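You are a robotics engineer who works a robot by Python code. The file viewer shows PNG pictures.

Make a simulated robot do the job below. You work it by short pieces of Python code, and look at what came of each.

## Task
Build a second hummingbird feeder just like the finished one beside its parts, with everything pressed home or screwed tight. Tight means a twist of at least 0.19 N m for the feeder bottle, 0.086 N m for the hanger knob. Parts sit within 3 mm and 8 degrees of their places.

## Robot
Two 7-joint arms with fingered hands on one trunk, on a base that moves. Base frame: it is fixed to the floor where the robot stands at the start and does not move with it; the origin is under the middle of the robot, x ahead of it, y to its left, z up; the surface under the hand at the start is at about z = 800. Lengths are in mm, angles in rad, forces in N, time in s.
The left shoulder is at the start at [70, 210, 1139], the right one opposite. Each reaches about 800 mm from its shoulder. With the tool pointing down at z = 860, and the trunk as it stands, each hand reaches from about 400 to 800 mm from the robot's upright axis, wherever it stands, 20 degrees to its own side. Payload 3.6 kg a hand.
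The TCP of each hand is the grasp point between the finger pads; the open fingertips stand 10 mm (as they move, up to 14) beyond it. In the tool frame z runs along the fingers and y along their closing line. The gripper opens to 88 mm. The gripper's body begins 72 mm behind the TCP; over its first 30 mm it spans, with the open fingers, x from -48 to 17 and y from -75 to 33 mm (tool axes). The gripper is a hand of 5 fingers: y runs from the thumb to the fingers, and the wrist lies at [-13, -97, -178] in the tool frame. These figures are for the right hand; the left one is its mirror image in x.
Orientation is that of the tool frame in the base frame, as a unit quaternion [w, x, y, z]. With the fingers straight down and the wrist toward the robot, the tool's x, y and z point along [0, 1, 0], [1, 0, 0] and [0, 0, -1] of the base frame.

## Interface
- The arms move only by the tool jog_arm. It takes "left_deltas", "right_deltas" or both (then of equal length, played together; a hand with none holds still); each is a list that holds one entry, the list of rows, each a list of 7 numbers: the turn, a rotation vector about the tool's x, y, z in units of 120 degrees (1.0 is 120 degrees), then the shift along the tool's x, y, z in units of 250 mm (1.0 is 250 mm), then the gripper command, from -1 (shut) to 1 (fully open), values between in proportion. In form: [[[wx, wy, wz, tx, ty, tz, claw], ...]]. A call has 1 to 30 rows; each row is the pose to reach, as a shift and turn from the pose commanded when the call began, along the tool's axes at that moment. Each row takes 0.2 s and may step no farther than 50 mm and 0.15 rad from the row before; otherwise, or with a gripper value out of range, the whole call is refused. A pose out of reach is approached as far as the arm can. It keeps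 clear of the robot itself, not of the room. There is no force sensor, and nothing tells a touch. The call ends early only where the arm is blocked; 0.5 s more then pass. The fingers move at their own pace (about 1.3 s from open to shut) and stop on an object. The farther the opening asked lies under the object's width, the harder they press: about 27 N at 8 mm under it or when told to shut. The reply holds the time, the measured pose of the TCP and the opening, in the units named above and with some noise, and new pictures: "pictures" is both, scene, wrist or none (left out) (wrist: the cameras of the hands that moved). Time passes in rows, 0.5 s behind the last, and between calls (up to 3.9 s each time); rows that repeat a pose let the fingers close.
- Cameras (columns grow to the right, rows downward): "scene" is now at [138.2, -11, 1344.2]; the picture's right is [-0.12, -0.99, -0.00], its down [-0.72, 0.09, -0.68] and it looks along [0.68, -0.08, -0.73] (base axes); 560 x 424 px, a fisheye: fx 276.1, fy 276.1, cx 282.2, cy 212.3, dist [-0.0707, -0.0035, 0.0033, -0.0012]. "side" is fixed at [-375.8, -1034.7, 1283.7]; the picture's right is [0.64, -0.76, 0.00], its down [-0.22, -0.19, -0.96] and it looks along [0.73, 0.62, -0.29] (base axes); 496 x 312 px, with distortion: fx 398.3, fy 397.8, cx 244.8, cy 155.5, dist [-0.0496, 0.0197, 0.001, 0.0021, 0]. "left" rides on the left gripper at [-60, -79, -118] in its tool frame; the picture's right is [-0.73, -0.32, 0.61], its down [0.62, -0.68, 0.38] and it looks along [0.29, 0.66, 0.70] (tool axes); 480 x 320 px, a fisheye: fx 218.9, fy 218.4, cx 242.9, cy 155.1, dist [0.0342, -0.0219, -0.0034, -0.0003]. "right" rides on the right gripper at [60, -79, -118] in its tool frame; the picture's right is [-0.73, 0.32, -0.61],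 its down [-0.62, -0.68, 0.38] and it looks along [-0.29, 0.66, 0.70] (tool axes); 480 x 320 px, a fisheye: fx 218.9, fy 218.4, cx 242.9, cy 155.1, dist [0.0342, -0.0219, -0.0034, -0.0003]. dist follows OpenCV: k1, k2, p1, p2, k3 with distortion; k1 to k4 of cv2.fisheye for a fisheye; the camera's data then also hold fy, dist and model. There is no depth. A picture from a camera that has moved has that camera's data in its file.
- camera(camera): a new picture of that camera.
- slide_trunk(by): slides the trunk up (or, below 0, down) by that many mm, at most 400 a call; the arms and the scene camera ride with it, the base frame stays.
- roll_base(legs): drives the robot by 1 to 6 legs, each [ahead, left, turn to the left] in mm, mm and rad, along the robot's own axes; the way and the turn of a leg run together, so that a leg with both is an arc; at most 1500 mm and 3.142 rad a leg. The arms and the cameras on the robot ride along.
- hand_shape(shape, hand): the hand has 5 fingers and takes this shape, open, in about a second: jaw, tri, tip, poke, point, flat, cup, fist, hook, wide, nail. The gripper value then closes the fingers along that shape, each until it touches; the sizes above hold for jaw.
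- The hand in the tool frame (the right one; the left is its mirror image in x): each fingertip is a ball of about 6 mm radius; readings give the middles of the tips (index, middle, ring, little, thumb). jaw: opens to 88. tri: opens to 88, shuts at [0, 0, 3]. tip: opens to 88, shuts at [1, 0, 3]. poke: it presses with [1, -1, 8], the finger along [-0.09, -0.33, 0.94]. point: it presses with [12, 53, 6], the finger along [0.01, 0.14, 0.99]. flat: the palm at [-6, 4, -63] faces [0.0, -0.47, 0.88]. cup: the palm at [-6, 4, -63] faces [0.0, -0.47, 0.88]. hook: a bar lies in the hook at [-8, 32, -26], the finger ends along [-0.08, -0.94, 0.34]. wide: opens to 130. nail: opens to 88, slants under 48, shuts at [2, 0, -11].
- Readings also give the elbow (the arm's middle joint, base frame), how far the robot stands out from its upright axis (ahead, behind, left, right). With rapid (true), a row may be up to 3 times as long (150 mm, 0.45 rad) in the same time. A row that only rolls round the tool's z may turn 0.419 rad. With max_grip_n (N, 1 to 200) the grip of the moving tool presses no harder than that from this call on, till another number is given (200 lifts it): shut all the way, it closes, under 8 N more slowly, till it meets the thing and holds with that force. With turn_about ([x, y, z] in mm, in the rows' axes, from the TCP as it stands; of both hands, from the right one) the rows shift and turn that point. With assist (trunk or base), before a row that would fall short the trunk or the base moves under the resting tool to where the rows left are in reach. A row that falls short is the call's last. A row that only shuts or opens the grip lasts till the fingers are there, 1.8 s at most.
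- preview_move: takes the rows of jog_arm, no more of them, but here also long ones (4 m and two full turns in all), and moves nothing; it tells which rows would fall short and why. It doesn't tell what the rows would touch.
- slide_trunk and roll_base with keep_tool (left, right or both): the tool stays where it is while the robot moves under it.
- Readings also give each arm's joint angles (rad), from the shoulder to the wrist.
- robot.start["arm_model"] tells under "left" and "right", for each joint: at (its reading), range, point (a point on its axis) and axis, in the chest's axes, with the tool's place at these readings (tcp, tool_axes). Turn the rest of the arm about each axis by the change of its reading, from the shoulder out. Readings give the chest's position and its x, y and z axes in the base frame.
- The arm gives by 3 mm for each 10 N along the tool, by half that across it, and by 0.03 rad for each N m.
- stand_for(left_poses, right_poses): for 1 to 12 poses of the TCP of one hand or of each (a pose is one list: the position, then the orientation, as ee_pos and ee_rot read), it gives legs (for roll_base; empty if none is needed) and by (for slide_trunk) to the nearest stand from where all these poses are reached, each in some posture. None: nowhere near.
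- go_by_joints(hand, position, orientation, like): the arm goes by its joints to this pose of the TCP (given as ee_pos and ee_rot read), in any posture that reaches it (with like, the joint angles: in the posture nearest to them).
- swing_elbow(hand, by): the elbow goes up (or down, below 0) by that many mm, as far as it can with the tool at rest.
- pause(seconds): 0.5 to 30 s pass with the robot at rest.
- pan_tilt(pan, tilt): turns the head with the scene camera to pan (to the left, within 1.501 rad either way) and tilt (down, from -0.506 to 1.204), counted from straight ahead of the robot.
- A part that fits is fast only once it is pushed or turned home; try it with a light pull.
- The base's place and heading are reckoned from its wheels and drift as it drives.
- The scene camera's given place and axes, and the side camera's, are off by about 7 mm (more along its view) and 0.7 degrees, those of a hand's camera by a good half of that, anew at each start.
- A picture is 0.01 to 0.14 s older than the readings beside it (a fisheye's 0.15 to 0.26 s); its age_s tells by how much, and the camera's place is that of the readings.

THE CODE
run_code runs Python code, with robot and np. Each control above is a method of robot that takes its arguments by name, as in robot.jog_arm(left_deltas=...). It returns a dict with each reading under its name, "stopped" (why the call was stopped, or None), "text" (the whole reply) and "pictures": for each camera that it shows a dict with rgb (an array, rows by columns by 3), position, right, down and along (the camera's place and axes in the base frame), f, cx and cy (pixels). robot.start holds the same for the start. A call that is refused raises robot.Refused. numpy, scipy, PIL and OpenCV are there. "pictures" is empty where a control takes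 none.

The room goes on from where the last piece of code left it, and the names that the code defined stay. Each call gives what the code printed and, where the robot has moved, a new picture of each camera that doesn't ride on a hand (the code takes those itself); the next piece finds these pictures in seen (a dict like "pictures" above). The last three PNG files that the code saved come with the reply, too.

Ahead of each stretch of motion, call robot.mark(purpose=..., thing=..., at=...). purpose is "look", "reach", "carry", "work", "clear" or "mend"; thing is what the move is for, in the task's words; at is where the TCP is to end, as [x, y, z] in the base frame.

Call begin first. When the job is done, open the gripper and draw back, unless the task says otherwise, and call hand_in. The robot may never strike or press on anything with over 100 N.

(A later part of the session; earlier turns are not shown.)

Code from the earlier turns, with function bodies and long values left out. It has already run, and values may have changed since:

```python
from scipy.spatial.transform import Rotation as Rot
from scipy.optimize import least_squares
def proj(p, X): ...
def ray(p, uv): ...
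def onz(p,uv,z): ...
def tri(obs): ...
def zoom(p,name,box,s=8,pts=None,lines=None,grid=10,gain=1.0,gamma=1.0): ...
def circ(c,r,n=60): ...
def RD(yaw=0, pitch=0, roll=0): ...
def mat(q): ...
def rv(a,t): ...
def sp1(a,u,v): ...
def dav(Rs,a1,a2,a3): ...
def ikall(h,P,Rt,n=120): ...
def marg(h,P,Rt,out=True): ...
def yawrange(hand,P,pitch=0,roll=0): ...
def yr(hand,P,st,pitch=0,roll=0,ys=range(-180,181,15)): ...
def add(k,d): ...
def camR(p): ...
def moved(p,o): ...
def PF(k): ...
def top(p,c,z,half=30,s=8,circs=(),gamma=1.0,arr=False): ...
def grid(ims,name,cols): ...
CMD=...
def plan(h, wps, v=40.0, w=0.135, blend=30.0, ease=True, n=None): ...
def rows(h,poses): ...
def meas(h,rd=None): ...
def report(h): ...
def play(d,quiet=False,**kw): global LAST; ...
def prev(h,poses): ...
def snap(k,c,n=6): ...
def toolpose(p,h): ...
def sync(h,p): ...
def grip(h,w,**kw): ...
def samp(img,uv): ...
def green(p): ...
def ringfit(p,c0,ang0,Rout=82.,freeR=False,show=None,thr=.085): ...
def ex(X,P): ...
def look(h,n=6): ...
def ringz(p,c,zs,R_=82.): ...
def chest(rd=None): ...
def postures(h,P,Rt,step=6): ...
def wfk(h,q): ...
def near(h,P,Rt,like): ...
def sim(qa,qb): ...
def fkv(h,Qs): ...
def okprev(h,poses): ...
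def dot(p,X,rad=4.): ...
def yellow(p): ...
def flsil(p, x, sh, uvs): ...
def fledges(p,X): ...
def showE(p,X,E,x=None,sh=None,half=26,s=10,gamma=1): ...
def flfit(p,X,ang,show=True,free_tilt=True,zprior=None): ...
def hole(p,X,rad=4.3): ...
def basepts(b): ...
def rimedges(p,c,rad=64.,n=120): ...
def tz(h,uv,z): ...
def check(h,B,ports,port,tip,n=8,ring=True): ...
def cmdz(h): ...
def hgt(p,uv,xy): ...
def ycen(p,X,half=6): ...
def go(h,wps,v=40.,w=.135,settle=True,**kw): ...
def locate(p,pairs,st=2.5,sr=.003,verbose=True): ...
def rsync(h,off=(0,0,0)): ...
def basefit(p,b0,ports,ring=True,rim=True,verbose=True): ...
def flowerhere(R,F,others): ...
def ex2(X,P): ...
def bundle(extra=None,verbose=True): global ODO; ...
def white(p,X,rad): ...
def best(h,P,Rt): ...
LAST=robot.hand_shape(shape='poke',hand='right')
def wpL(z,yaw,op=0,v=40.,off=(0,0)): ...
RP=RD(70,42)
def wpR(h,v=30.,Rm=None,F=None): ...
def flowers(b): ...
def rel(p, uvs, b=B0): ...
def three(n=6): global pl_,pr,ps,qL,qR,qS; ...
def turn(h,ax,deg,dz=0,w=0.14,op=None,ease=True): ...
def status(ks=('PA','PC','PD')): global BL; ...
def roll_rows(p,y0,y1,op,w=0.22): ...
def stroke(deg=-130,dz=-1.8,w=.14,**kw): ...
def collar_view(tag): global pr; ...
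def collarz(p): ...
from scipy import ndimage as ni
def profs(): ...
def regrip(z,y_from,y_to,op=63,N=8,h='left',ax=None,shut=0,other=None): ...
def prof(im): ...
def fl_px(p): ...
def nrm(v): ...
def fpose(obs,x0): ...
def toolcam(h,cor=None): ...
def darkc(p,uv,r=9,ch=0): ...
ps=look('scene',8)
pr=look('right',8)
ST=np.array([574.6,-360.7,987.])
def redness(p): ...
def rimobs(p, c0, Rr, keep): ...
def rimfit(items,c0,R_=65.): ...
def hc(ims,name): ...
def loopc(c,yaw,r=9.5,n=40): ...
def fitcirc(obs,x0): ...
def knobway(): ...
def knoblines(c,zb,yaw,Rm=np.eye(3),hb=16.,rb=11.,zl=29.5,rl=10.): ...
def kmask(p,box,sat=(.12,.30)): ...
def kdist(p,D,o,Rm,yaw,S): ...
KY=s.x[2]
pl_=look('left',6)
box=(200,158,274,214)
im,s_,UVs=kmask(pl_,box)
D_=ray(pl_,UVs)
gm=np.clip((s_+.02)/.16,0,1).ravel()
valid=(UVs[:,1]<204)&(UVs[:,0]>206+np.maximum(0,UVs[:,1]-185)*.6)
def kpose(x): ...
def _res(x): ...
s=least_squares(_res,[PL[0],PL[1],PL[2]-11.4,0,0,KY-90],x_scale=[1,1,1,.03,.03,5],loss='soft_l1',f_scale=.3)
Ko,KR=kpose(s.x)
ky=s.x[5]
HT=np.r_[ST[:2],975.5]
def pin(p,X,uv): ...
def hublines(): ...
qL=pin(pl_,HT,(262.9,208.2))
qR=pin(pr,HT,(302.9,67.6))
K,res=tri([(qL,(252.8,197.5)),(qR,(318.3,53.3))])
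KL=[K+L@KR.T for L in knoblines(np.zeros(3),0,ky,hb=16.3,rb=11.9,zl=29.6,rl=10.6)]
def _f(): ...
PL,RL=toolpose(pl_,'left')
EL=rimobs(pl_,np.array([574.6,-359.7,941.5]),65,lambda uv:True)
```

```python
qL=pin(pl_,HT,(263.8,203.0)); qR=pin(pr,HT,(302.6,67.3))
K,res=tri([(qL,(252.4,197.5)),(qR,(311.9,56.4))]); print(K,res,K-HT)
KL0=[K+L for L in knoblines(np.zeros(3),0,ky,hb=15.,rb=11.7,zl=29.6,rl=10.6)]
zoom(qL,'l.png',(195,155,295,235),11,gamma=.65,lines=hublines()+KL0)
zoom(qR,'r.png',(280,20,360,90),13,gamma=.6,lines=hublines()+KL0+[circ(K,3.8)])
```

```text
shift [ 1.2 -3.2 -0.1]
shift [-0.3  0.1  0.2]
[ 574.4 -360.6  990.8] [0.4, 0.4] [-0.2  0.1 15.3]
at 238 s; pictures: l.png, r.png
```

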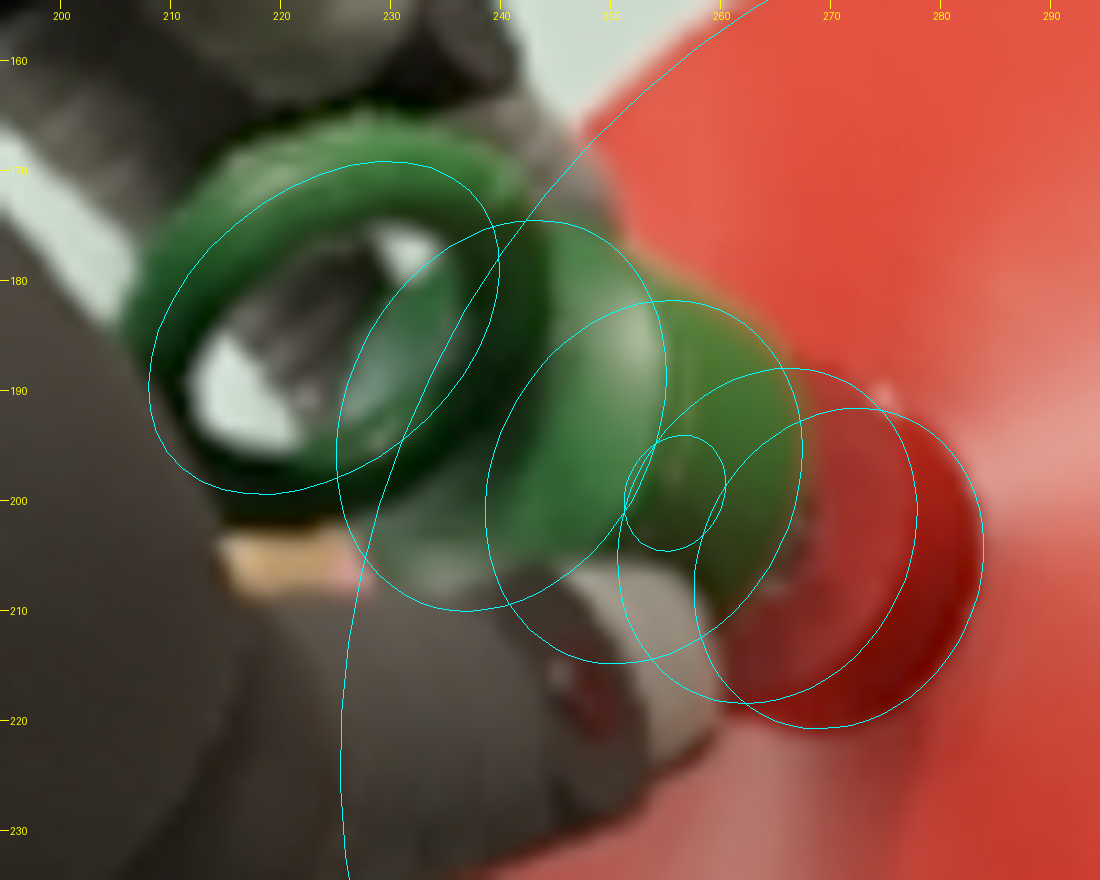

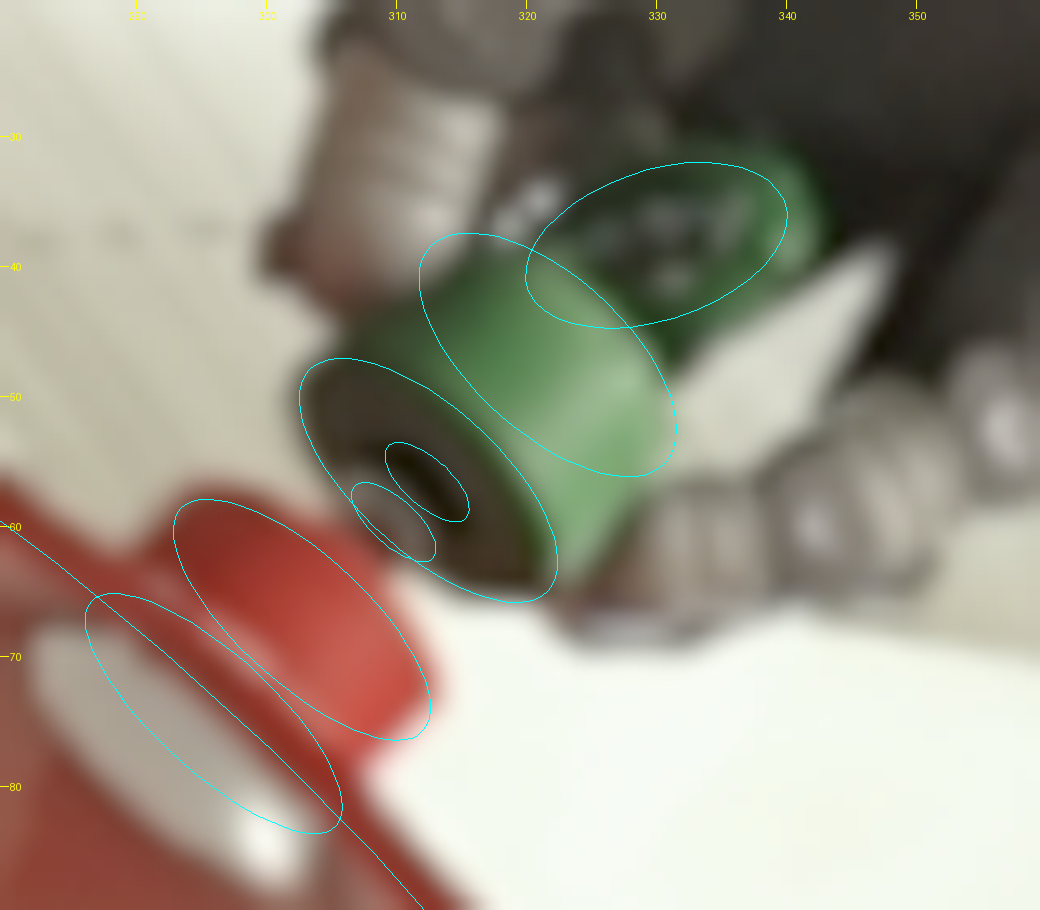

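```python
def _f():
    pa,Ra,_=CMD['left']; ra=CMD['right'][0].copy()
    pl=[(pa-[0,0,d],Ra,0) for d in (2,4,6,7.5,9,10,10)]
    prr=[(ra-[0,0,d],RP,88) for d in (0,0,0,0.5,1.2,2,2)]
    assert okprev('left',pl)
    robot.mark(purpose='carry',thing='hanger knob',at=[float(v) for v in pl[-1][0]])
    play({'left':pl,'right':prr}); print(LAST['left_fingertips'])
_f()
three(8)
zoom(pl_,'l.png',(195,155,295,235),11,gamma=.65)
zoom(pr,'r.png',(280,20,360,90),13,gamma=.6)
```

```text
left t 239.8 pos [ 575.9 -357.   992.1] err [-1.3 -0.2  3.1] roterr [ 0.001 -0.003 -0.004] w 17.1 q [2.053, -0.002, -1.888, 1.855, 1.269, -1.189, 1.81] stopped None
right t 239.8 pos [ 574.7 -411.7  851.5] err [-1.6 -1.8  1.6] roterr [ 0.009 -0.004 -0.003] w 0.0 q [1.358, 1.244, -2.065, 1.834, 0.356, 0.651, 0.703] stopped None
[[-6.9, 14.0, 3.3], [8.9, 11.3, 2.1], [21.1, -3.2, -54.8], [31.3, -3.6, -59.5], [0.5, -15.2, 2.1]]
at 240 s; pictures: scene, side, l.png, r.png
```

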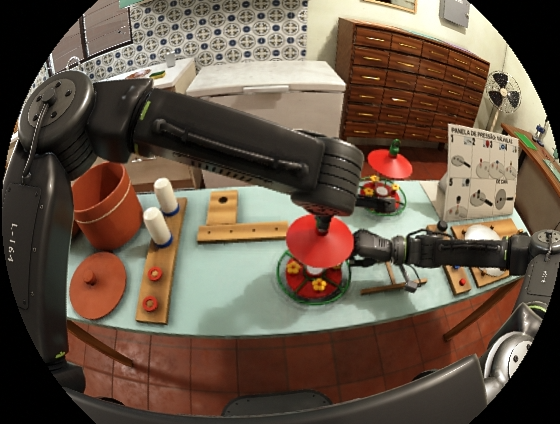

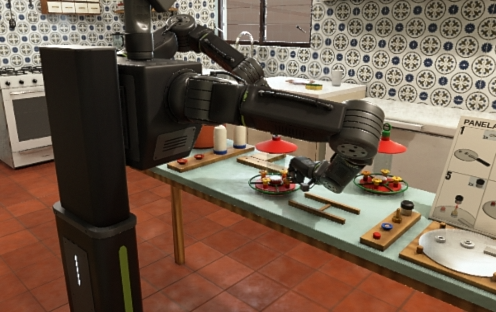

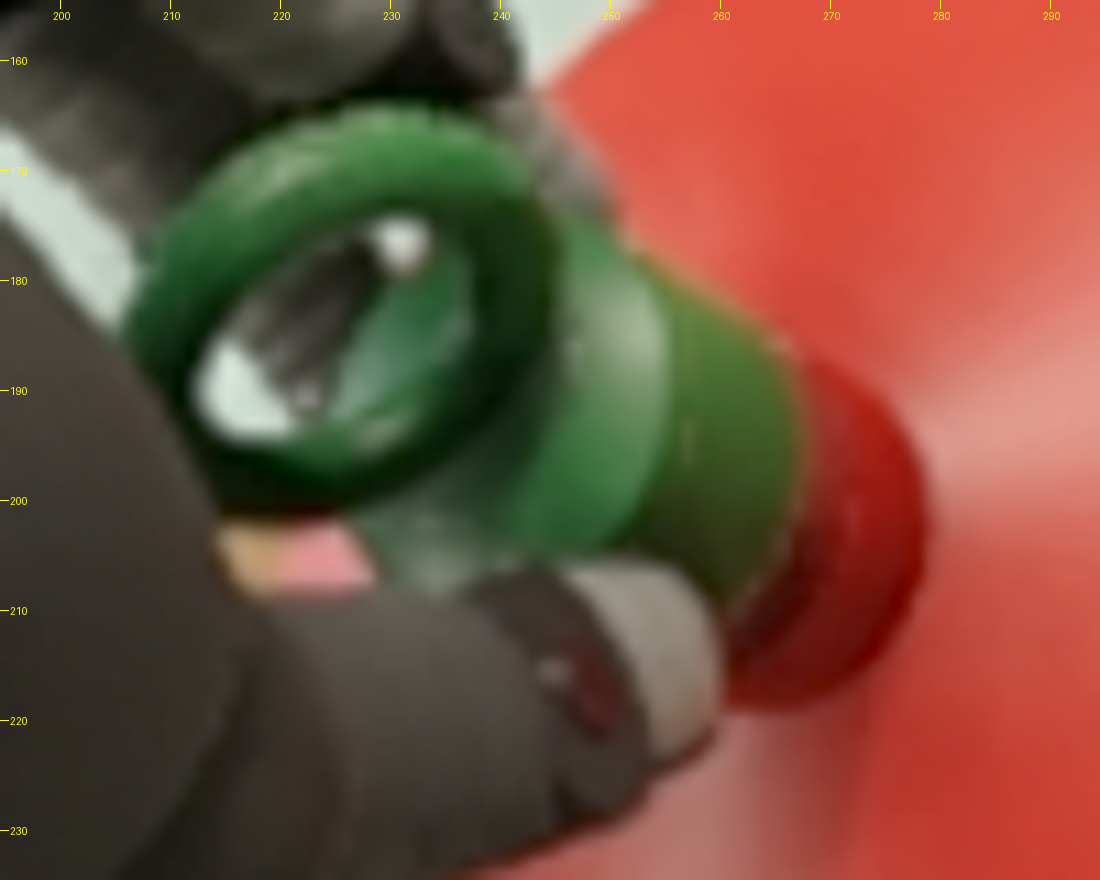

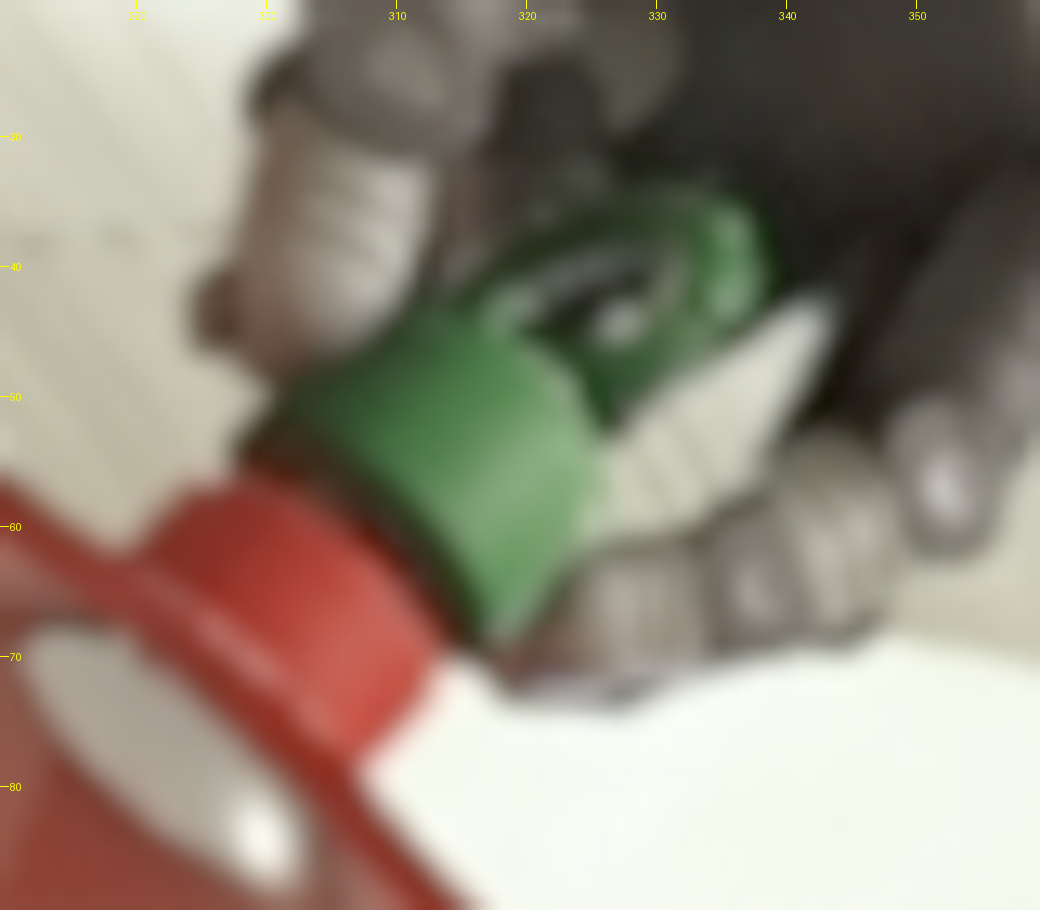

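```python
KH=[]
def kview():
    KH.append(dict(r=pr,l=pl_,s=ps,rd=LAST))
    hc([zoom(k['r'],None,(283,22,347,86),8,gamma=.6) for k in KH[-3:]],'h.png')
    zoom(pl_,'l.png',(185,125,385,305),5,gamma=.65)
kview()
AX=CMD['left'][0][:2]+np.array([-0.9,-1.4]); print(AX)
robot.mark(purpose='work',thing='hanger knob',at=[*map(float,AX),990.])
stroke(-130,dz=-0.3); report('right'); print(LAST['left_fingertips'])
three(8); kview()
```

```text
[ 576.29798366 -358.24378615]
left t 244.0 pos [ 576.4 -359.3  990.7] err [-0.4  0.5  2. ] roterr [-0.005 -0.001 -0.001] w 15.9 q [1.677, -0.03, -1.649, 1.124, 2.347, -1.408, -1.349] stopped None
right t 244.0 pos [ 574.6 -411.3  851.8] err [-1.7 -1.4  1.9] roterr [ 0.007 -0.002 -0.002] w 0.0 q [1.351, 1.243, -2.063, 1.833, 0.361, 0.651, 0.695] stopped None
[[-5.7, 14.6, 2.6], [8.9, 11.3, 2.1], [21.1, -3.2, -54.8], [31.3, -3.6, -59.5], [0.7, -15.1, 1.5]]
at 244 s; pictures: scene, side, h.png, l.png
```

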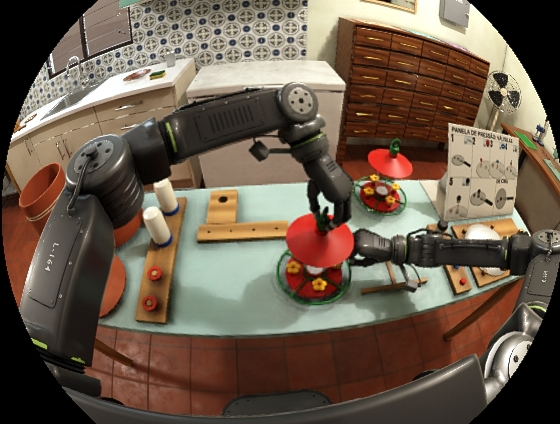

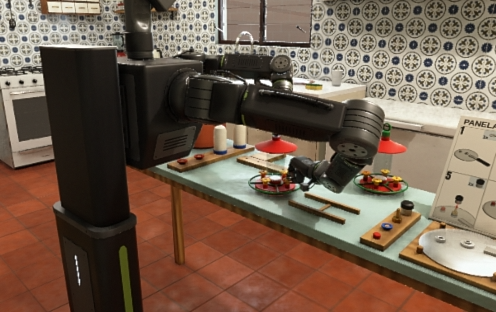

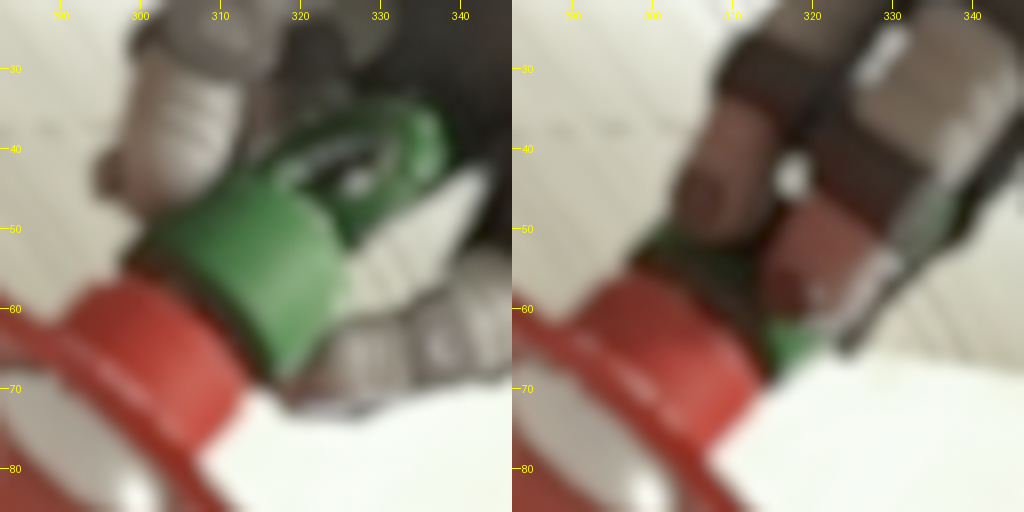

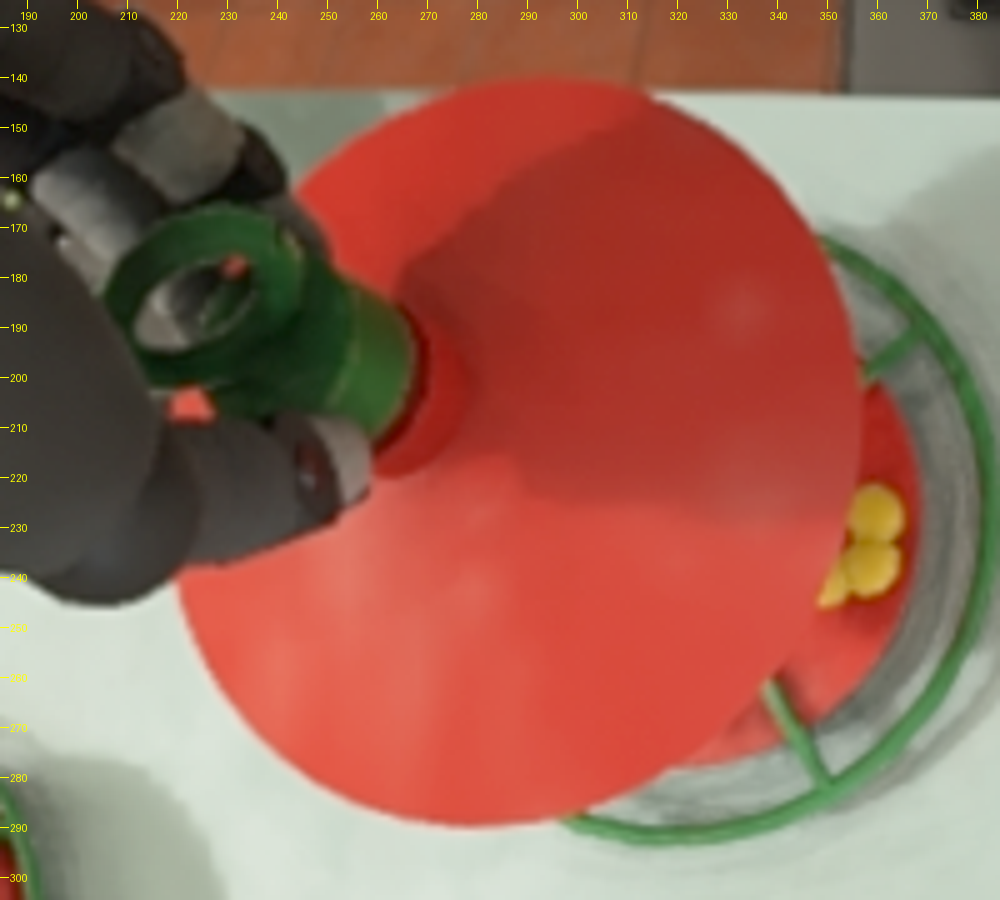

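```python
def regripK(z,y_from,y_to,op=38,N=10):
    p0,Ra,_=CMD['left']; p=np.r_[AX,z]; y1=y_from+4
    pl=[(p0+[0,0,max(0,min(1.5,z-p0[2]))],Ra,op),(p0+[0,0,max(0,min(1.5,z-p0[2]))],Ra,op),(p,RD(y1),op)]+roll_rows(p,y1,y_to,op)
    pl+=[(p,RD(y_to),op),(p,RD(y_to),0)]
    if z-p0[2]<=0.01: pl=pl[1:]
    assert okprev('left',pl)
    return play({'left':pl},max_grip_n=N)
AX=np.array([576.6,-358.6])
robot.mark(purpose='work',thing='hanger knob',at=[*map(float,AX),990.])
regripK(990.2,-140,-8); print(LAST['left_fingertips'])
three(8); kview()
zoom(ps,'s.png',(270,185,370,310),8,gamma=.7)
```

```text
left t 249.5 pos [ 574.4 -358.4  989.7] err [-2.2  0.2 -0.5] roterr [-0.004  0.002 -0.003] w 17.8 q [2.196, -0.093, -2.002, 1.824, 1.403, -1.077, 1.85] stopped None
[[-8.0, 14.2, 3.4], [7.7, 13.7, 3.4], [20.8, -5.7, -50.6], [29.2, -6.3, -54.7], [0.0, -15.4, 2.1]]
at 249 s; pictures: scene, side, h.png, l.png, s.png
```

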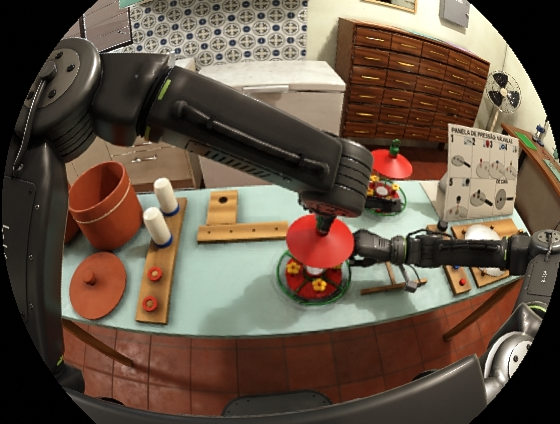

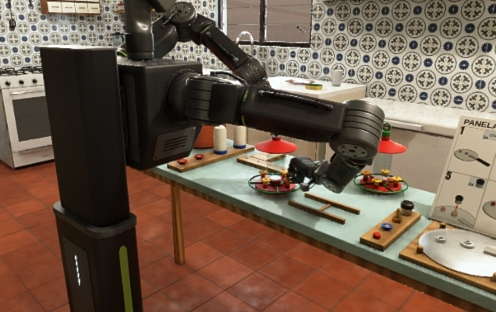

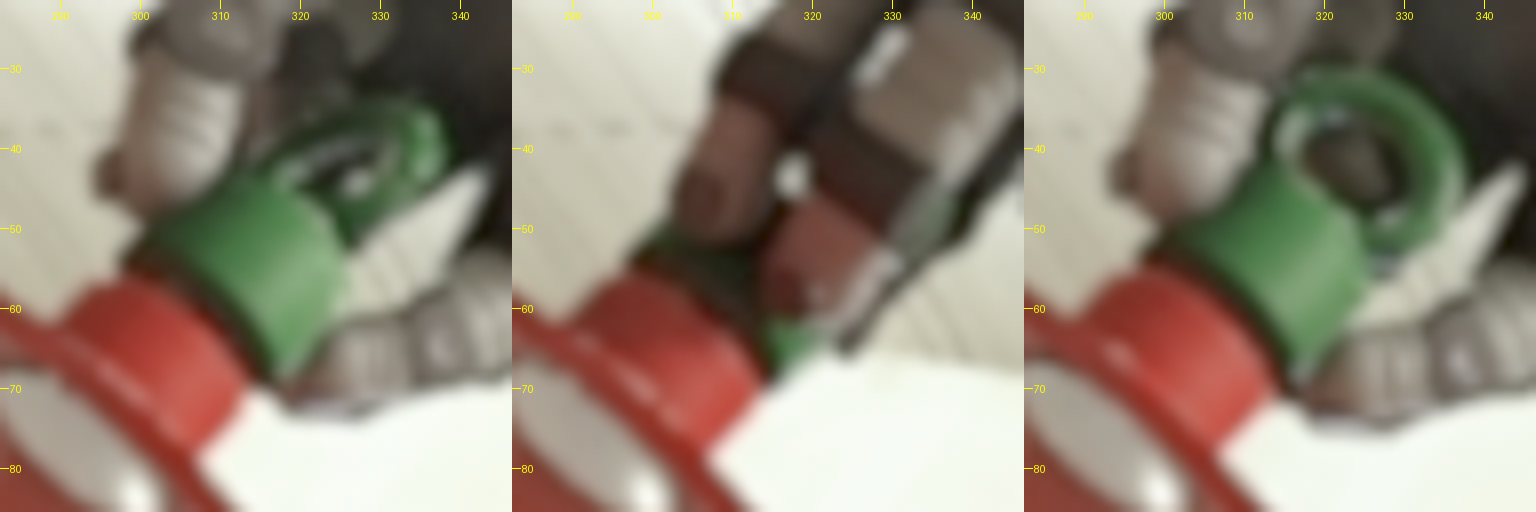

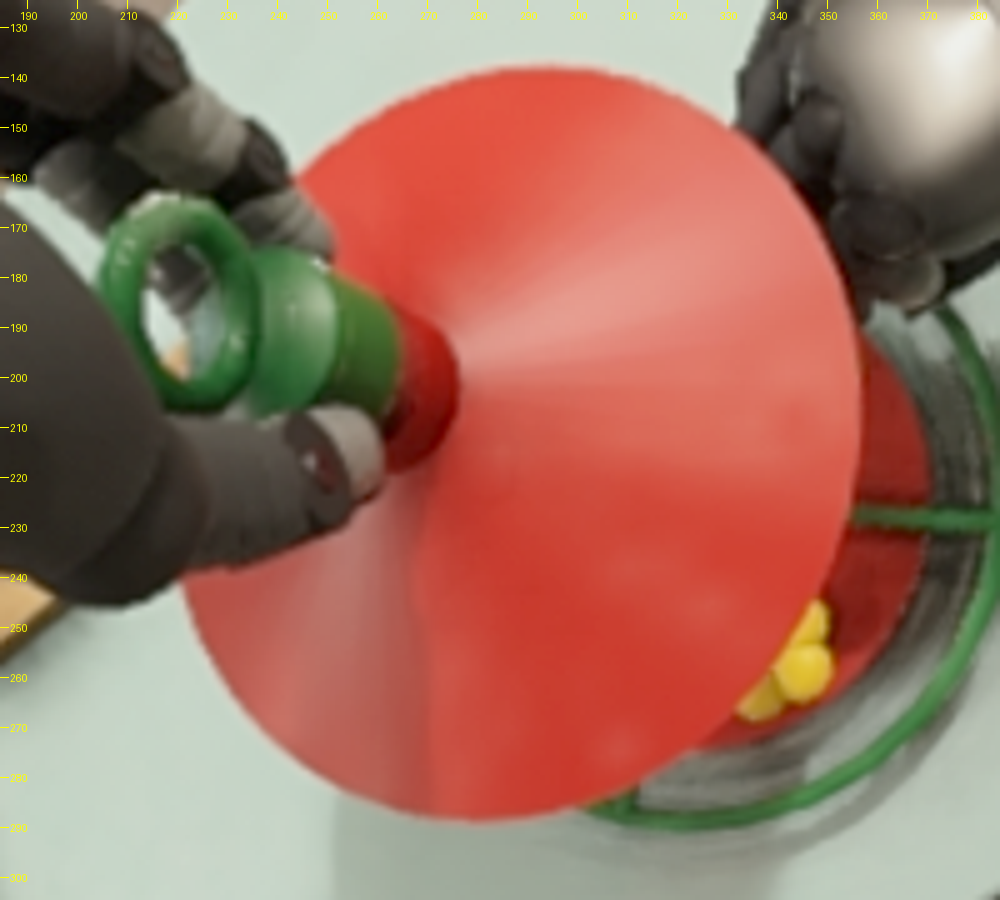

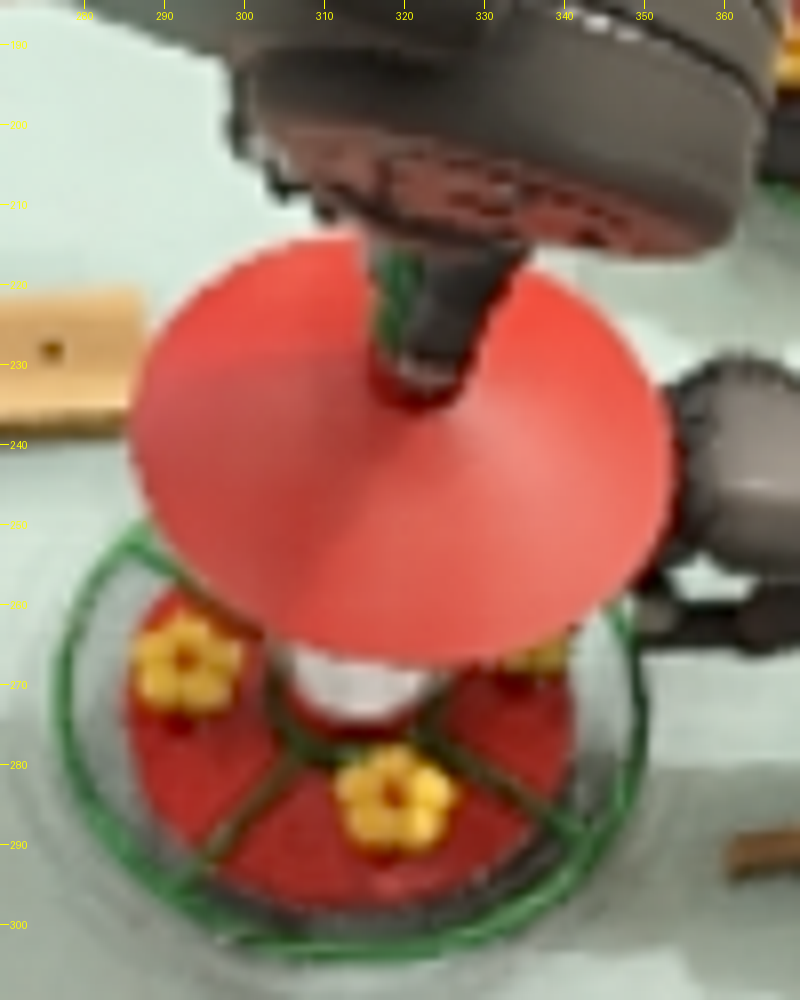

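```python
def kfit(p,guess):
    # knob pose from the left hand camera: position of its foot, yaw of the loop (upright assumed)
    PL,RL=toolpose(p,'left'); box=(196,152,276,216)
    im,s_,UVs=kmask(p,box); D_=ray(p,UVs); gm=np.clip((s_+.02)/.16,0,1).ravel()
    valid=(UVs[:,1]<204)&(UVs[:,0]>205+np.maximum(0,UVs[:,1]-183)*.6)
    D_=D_[valid]; gm=gm[valid]; out=[]
    def r(x):
        d=kdist(p,D_,x[:3],np.eye(3),x[3],[11.8,15.5,10.6,2.8,29.6])
        return np.r_[1/(1+np.exp(np.clip(d/.4,-30,30)))-gm,(x[:2]-PL[:2])*.5]
    for g in (guess-25,guess,guess+25):
        s=least_squares(r,[PL[0],PL[1],PL[2]-9,g],x_scale=[1,1,1,5],loss='soft_l1',f_scale=.3); out.append((s.cost,s.x))
    cst,x=min(out,key=lambda t:t[0]); print('knob foot rel TCP',(x[:3]-PL).round(1),'loop yaw',x[3].round(1),'cost',round(cst,1)); return x
def gap(p):
    # along the feeder's axis in the right picture: where red ends and where green begins
    ua,ub=proj(p,np.array([np.r_[ST[:2],970.],np.r_[ST[:2],1000.]])); dd=(ub-ua)/30; zz=np.arange(965,1005,.05); nn=nrm(np.array([-dd[1],dd[0]]))
    P=0
    for o in (-2,-1,0,1,2):
        uv=ua+(zz[:,None]-970)*dd+o*nn
        P=P+np.stack([ni.map_coordinates(p['rgb'][...,c].astype(float),[uv[:,1],uv[:,0]],order=3,mode='nearest') for c in range(3)],1)/5
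    r=P[:,0]; i0=np.argmin(abs(zz-976)); g=P[:,1]
    rg=P[:,0]-P[:,1]; k=np.where((zz>976)&(rg<rg[i0]/2))[0][0]
    gg=g-P[:,0]; top=gg[(zz>986)&(zz<1000)].max(); k2=np.where((zz>978)&(gg>top/2))[0][0]
    k3=np.where((zz>zz[k2]+4)&(gg<top/2))[0]
    print('red ends',zz[k].round(1),'green begins',zz[k2].round(1),'gap',(zz[k2]-zz[k]).round(1),'darkest',P[(zz>976)&(zz<992)].sum(1).min().round())
gap(KH[0]['r']); gap(pr); kfit(KH[0]['l'],-83); kfit(pl_,-213)
robot.mark(purpose='work',thing='hanger knob',at=[*map(float,AX),988.])
stroke(-128,dz=-1.3)
three(4); kfit(pl_,-341)
regripK(988.5,-136,-8)
three(8); kview(); gap(pr); kfit(pl_,-341)
```

```text
red ends 982.8 green begins 988.5 gap 5.7 darkest 46.0
red ends 983.7 green begins 988.5 gap 4.7 darkest 39.0
knob foot rel TCP [  1.3  -1.9 -11.9] loop yaw -84.9 cost 46.1
knob foot rel TCP [  2.    0.1 -11.9] loop yaw -223.2 cost 44.5
left t 253.5 pos [ 574.8 -358.2  989.3] err [-1.8  0.4  0.4] roterr [-0.006  0.001  0.002] w 16.2 q [1.689, 0.03, -1.644, 1.229, 2.32, -1.314, -1.274] stopped None
knob foot rel TCP [ -0.1   0.5 -10.1] loop yaw -352.5 cost 22.8
left t 259.6 pos [ 575.7 -358.5  989.1] err [-0.9  0.1  0.6] roterr [ 0.  0. -0.] w 16.1 q [2.11, -0.059, -1.937, 1.826, 1.339, -1.173, 1.838] stopped None
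red ends 983.9 green begins 988.0 gap 4.1 darkest 32.0
knob foot rel TCP [ 0.1 -1.5 -9.3] loop yaw -355.2 cost 39.4
at 260 s; pictures: scene, side, h.png, l.png
```

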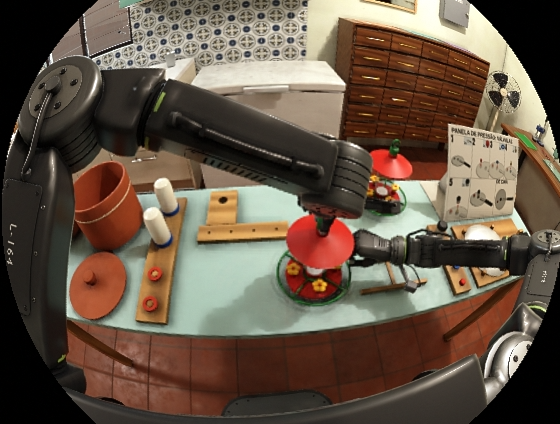

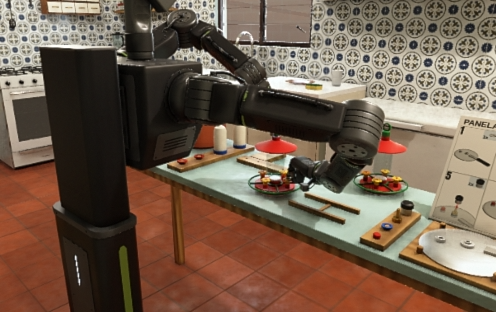

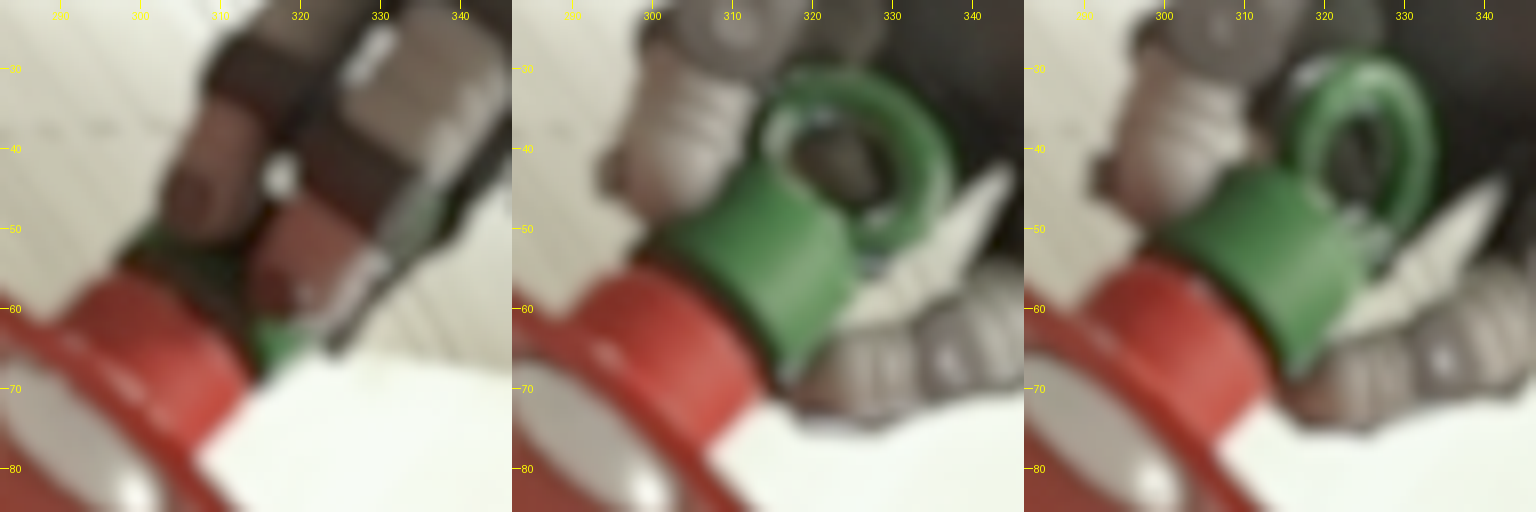

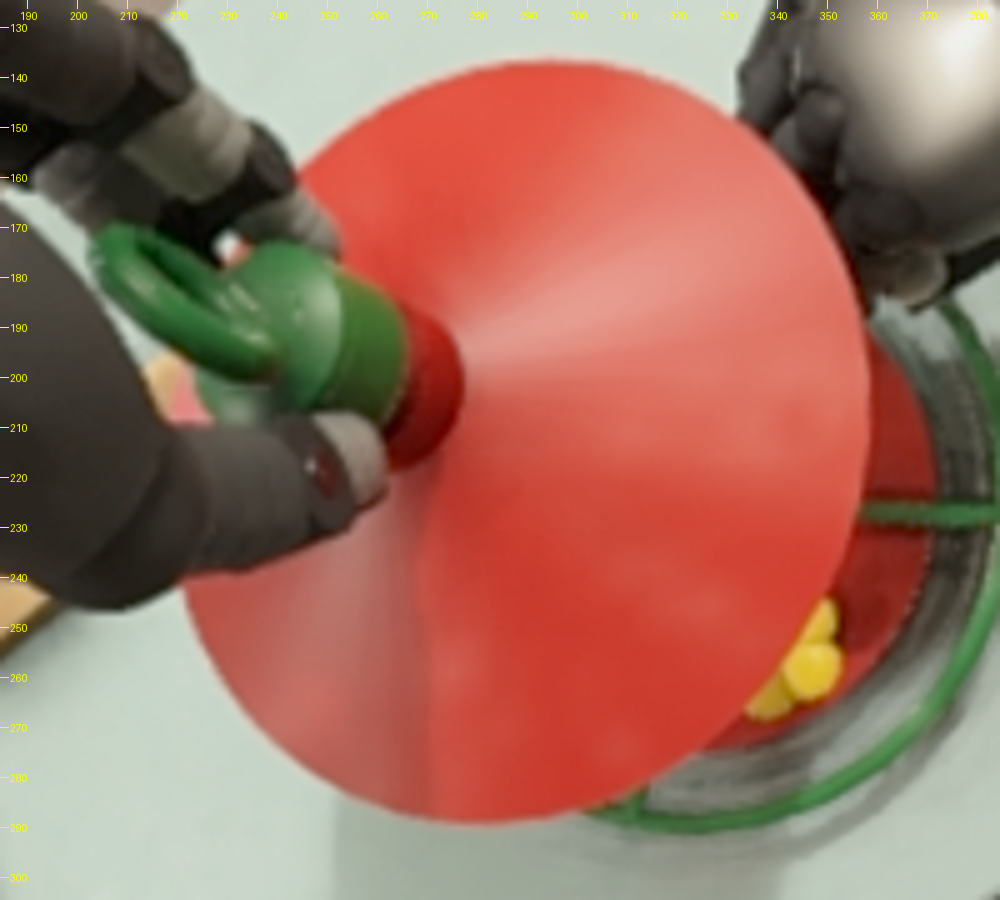

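```python
robot.mark(purpose='work',thing='hanger knob',at=[*map(float,AX),987.])
stroke(-128,dz=-1.1)
three(4); xk=kfit(pl_,-483)
assert abs(xk[3]+483)<15
regripK(987.6,-136,-8)
three(8); kview(); gap(pr); kfit(pl_,-483); report('right')
```

```text
left t 263.8 pos [ 575.8 -358.6  988.1] err [-0.8  0.   0.7] roterr [-0.008  0.001 -0.005] w 16.8 q [1.649, 0.031, -1.6, 1.227, 2.269, -1.337, -1.262] stopped None
knob foot rel TCP [ -1.1  -1.1 -12.4] loop yaw -480.1 cost 29.0
left t 269.9 pos [ 576.1 -358.1  988.2] err [-0.5  0.5  0.6] roterr [-0.002 -0.001 -0.   ] w 18.0 q [2.075, -0.047, -1.908, 1.824, 1.316, -1.208, 1.826] stopped None
red ends 983.8 green begins 987.2 gap 3.4 darkest 35.0
knob foot rel TCP [-1.2  0.4 -9.1] loop yaw -481.9 cost 44.5
right t 269.9 pos [ 574.6 -411.5  851.8] err [-1.7 -1.6  1.9] roterr [ 0.008 -0.002 -0.002] w 0.0 q [1.361, 1.248, -2.065, 1.84, 0.354, 0.648, 0.705] stopped None
at 270 s; pictures: scene, side, h.png, l.png
```

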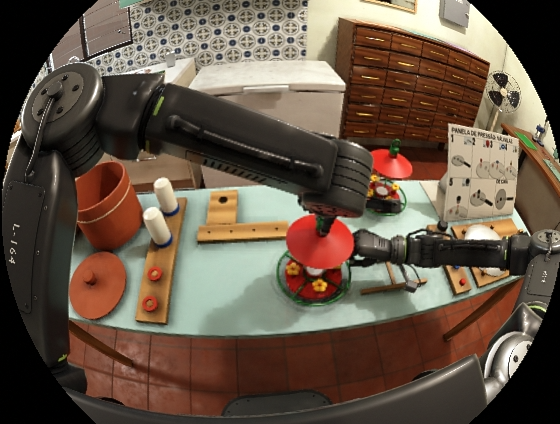

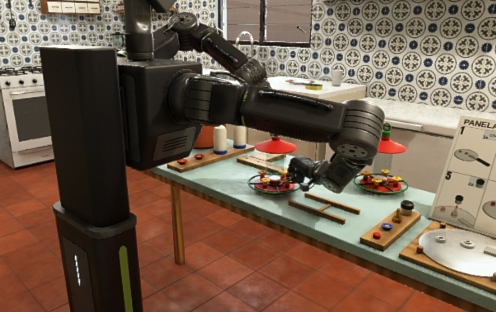

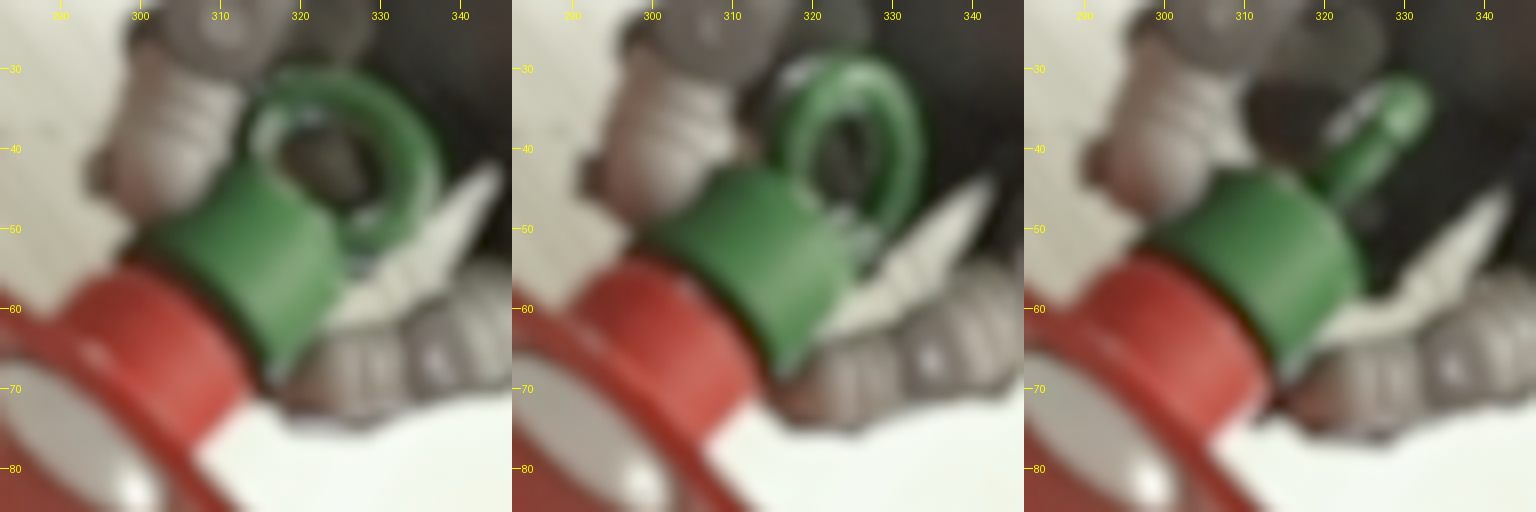

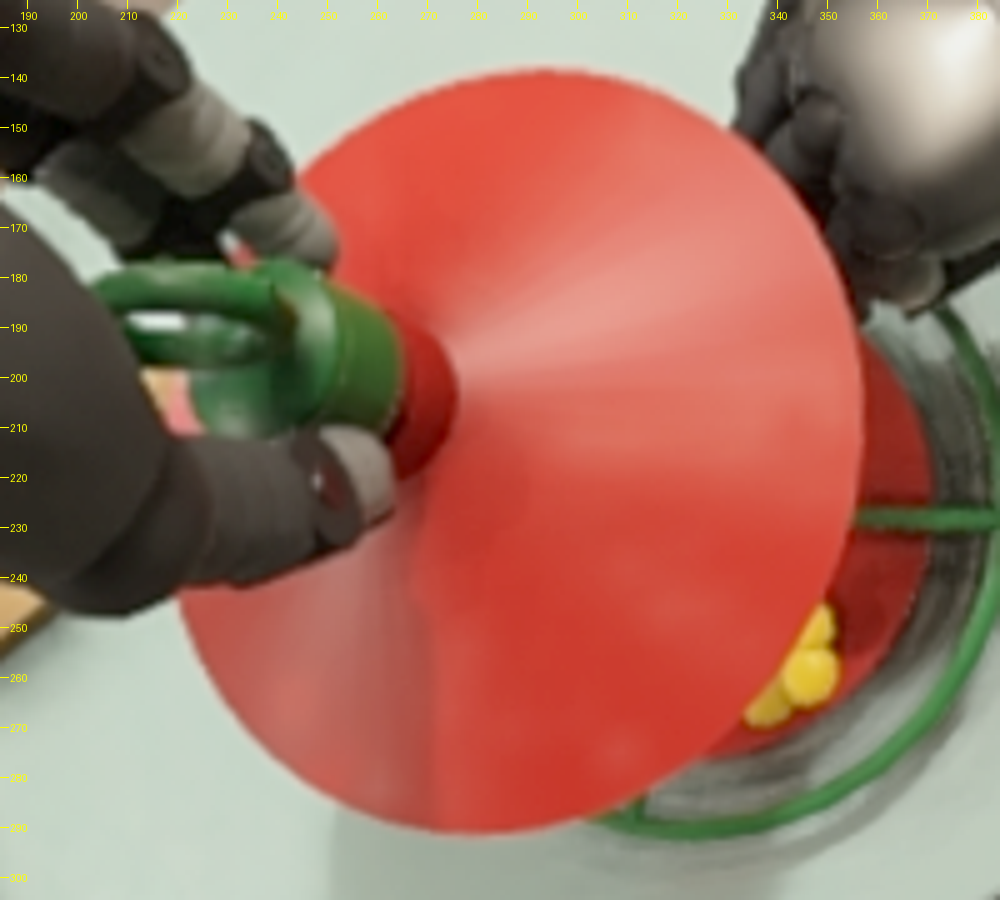

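```python
def axoff(p,rd):
    PL,RL=toolpose(p,'left'); z=941.8+PL[2]-rd['left_ee_pos'][2]
    E=rimobs(p,np.r_[PL[:2],z],65,lambda uv:True); X=onz(p,E,z)[:,:2]
    s=least_squares(lambda x:np.hypot(*(X-x[:2]).T)-x[2],[PL[0],PL[1],65],loss='soft_l1',f_scale=.3)
    off=s.x[:2]-PL[:2]; print('axis - TCP world',off.round(1),'tool',(RL.T@np.r_[off,0]).round(1)[:2],'R',s.x[2].round(1),len(E)); return off
for k in KH: axoff(k['l'],k['rd'])
robot.mark(purpose='work',thing='hanger knob',at=[*map(float,AX),987.])
stroke(-128,dz=-1.0)
three(4); xk=kfit(pl_,-610); axoff(pl_,LAST); report('right')
zoom(pl_,'l.png',(185,125,385,305),5,gamma=.65)
```

```text
axis - TCP world [-0.8 -2. ] tool [-2.1 -0.4] R 65.2 34
axis - TCP world [-0.   1.6] tool [-1.2 -1. ] R 65.1 33
axis - TCP world [-0.6 -0.1] tool [-0.2 -0.6] R 65.2 35
axis - TCP world [-0.8 -1. ] tool [-1.1 -0.7] R 65.7 35
axis - TCP world [-2.   0.8] tool [ 0.5 -2. ] R 65.3 33
left t 273.9 pos [ 575.5 -357.4  987.1] err [-1.1  1.2  0.5] roterr [ 0.003  0.003 -0.003] w 17.0 q [1.662, 0.026, -1.627, 1.222, 2.286, -1.328, -1.267] stopped None
knob foot rel TCP [  0.9  -1.9 -11.5] loop yaw -605.4 cost 30.7
axis - TCP world [0.9 0.8] tool [ 0.1 -1.2] R 65.2 35
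right t 273.9 pos [ 574.7 -411.2  851.7] err [-1.6 -1.3  1.8] roterr [ 0.009 -0.    -0.001] w 0.0 q [1.351, 1.243, -2.063, 1.833, 0.361, 0.651, 0.695] stopped None
at 274 s; pictures: scene, side, l.png
```

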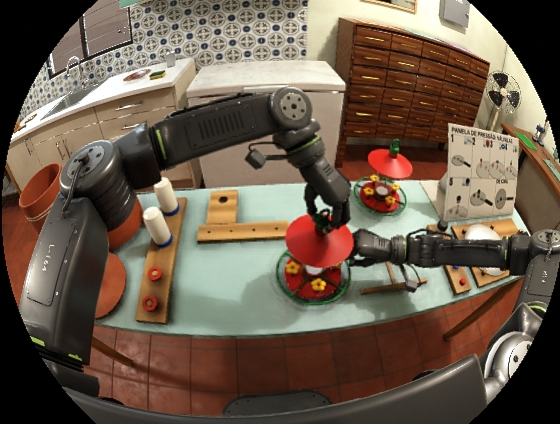

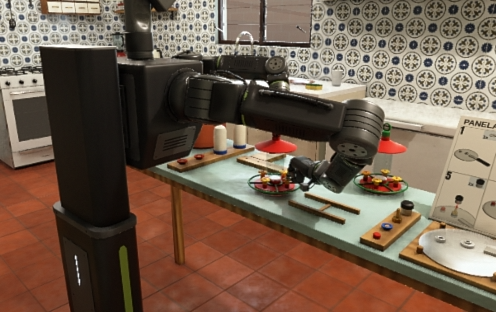

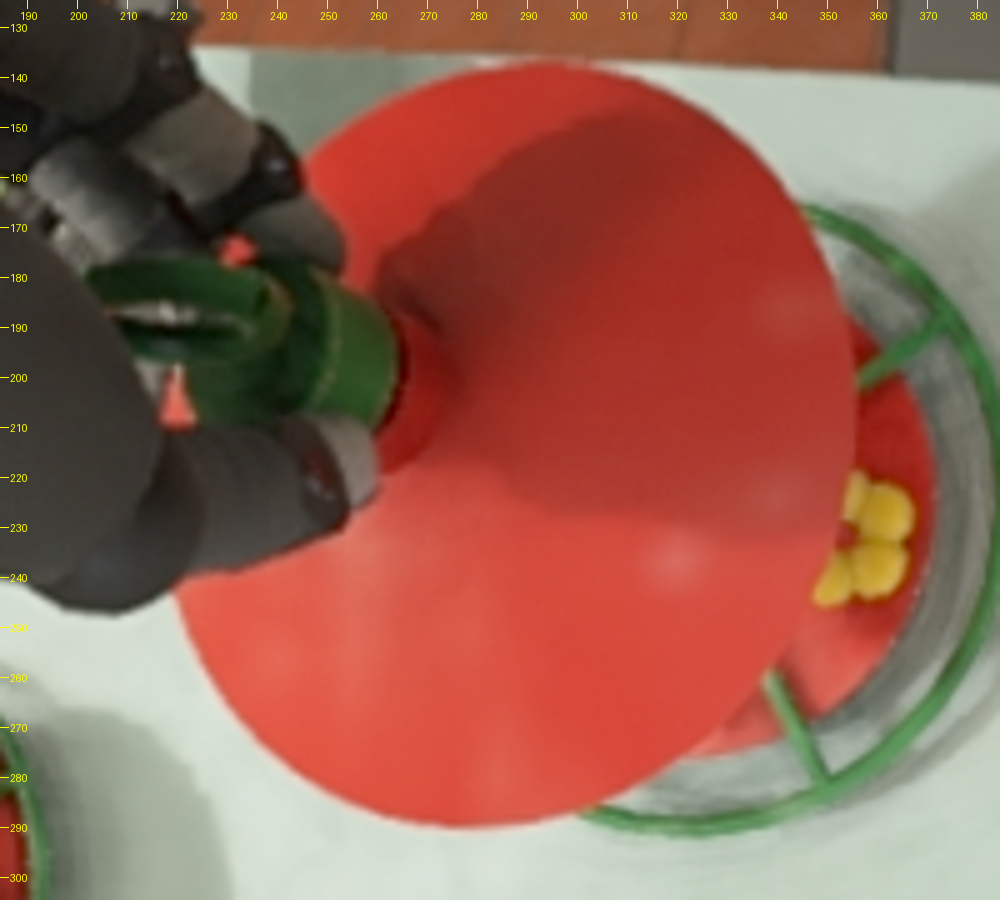

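```python
AX=AX+[-.4,.2]
robot.mark(purpose='work',thing='hanger knob',at=[*map(float,AX),986.6])
regripK(986.8,-136,-8)
three(8); kview(); gap(pr); xk=kfit(pl_,-608); axoff(pl_,LAST)
```

```text
left t 280.0 pos [ 575.  -357.2  987.3] err [-1.2  1.2  0.5] roterr [-0.004  0.002 -0.005] w 19.8 q [2.08, -0.045, -1.916, 1.831, 1.312, -1.197, 1.831] stopped None
red ends 983.3 green begins 986.2 gap 2.9 darkest 47.0
knob foot rel TCP [  2.1   0.1 -11.5] loop yaw -598.3 cost 53.7
axis - TCP world [-0.6  0. ] tool [-0.1 -0.6] R 65.3 34
at 280 s; pictures: scene, side, h.png, l.png
```

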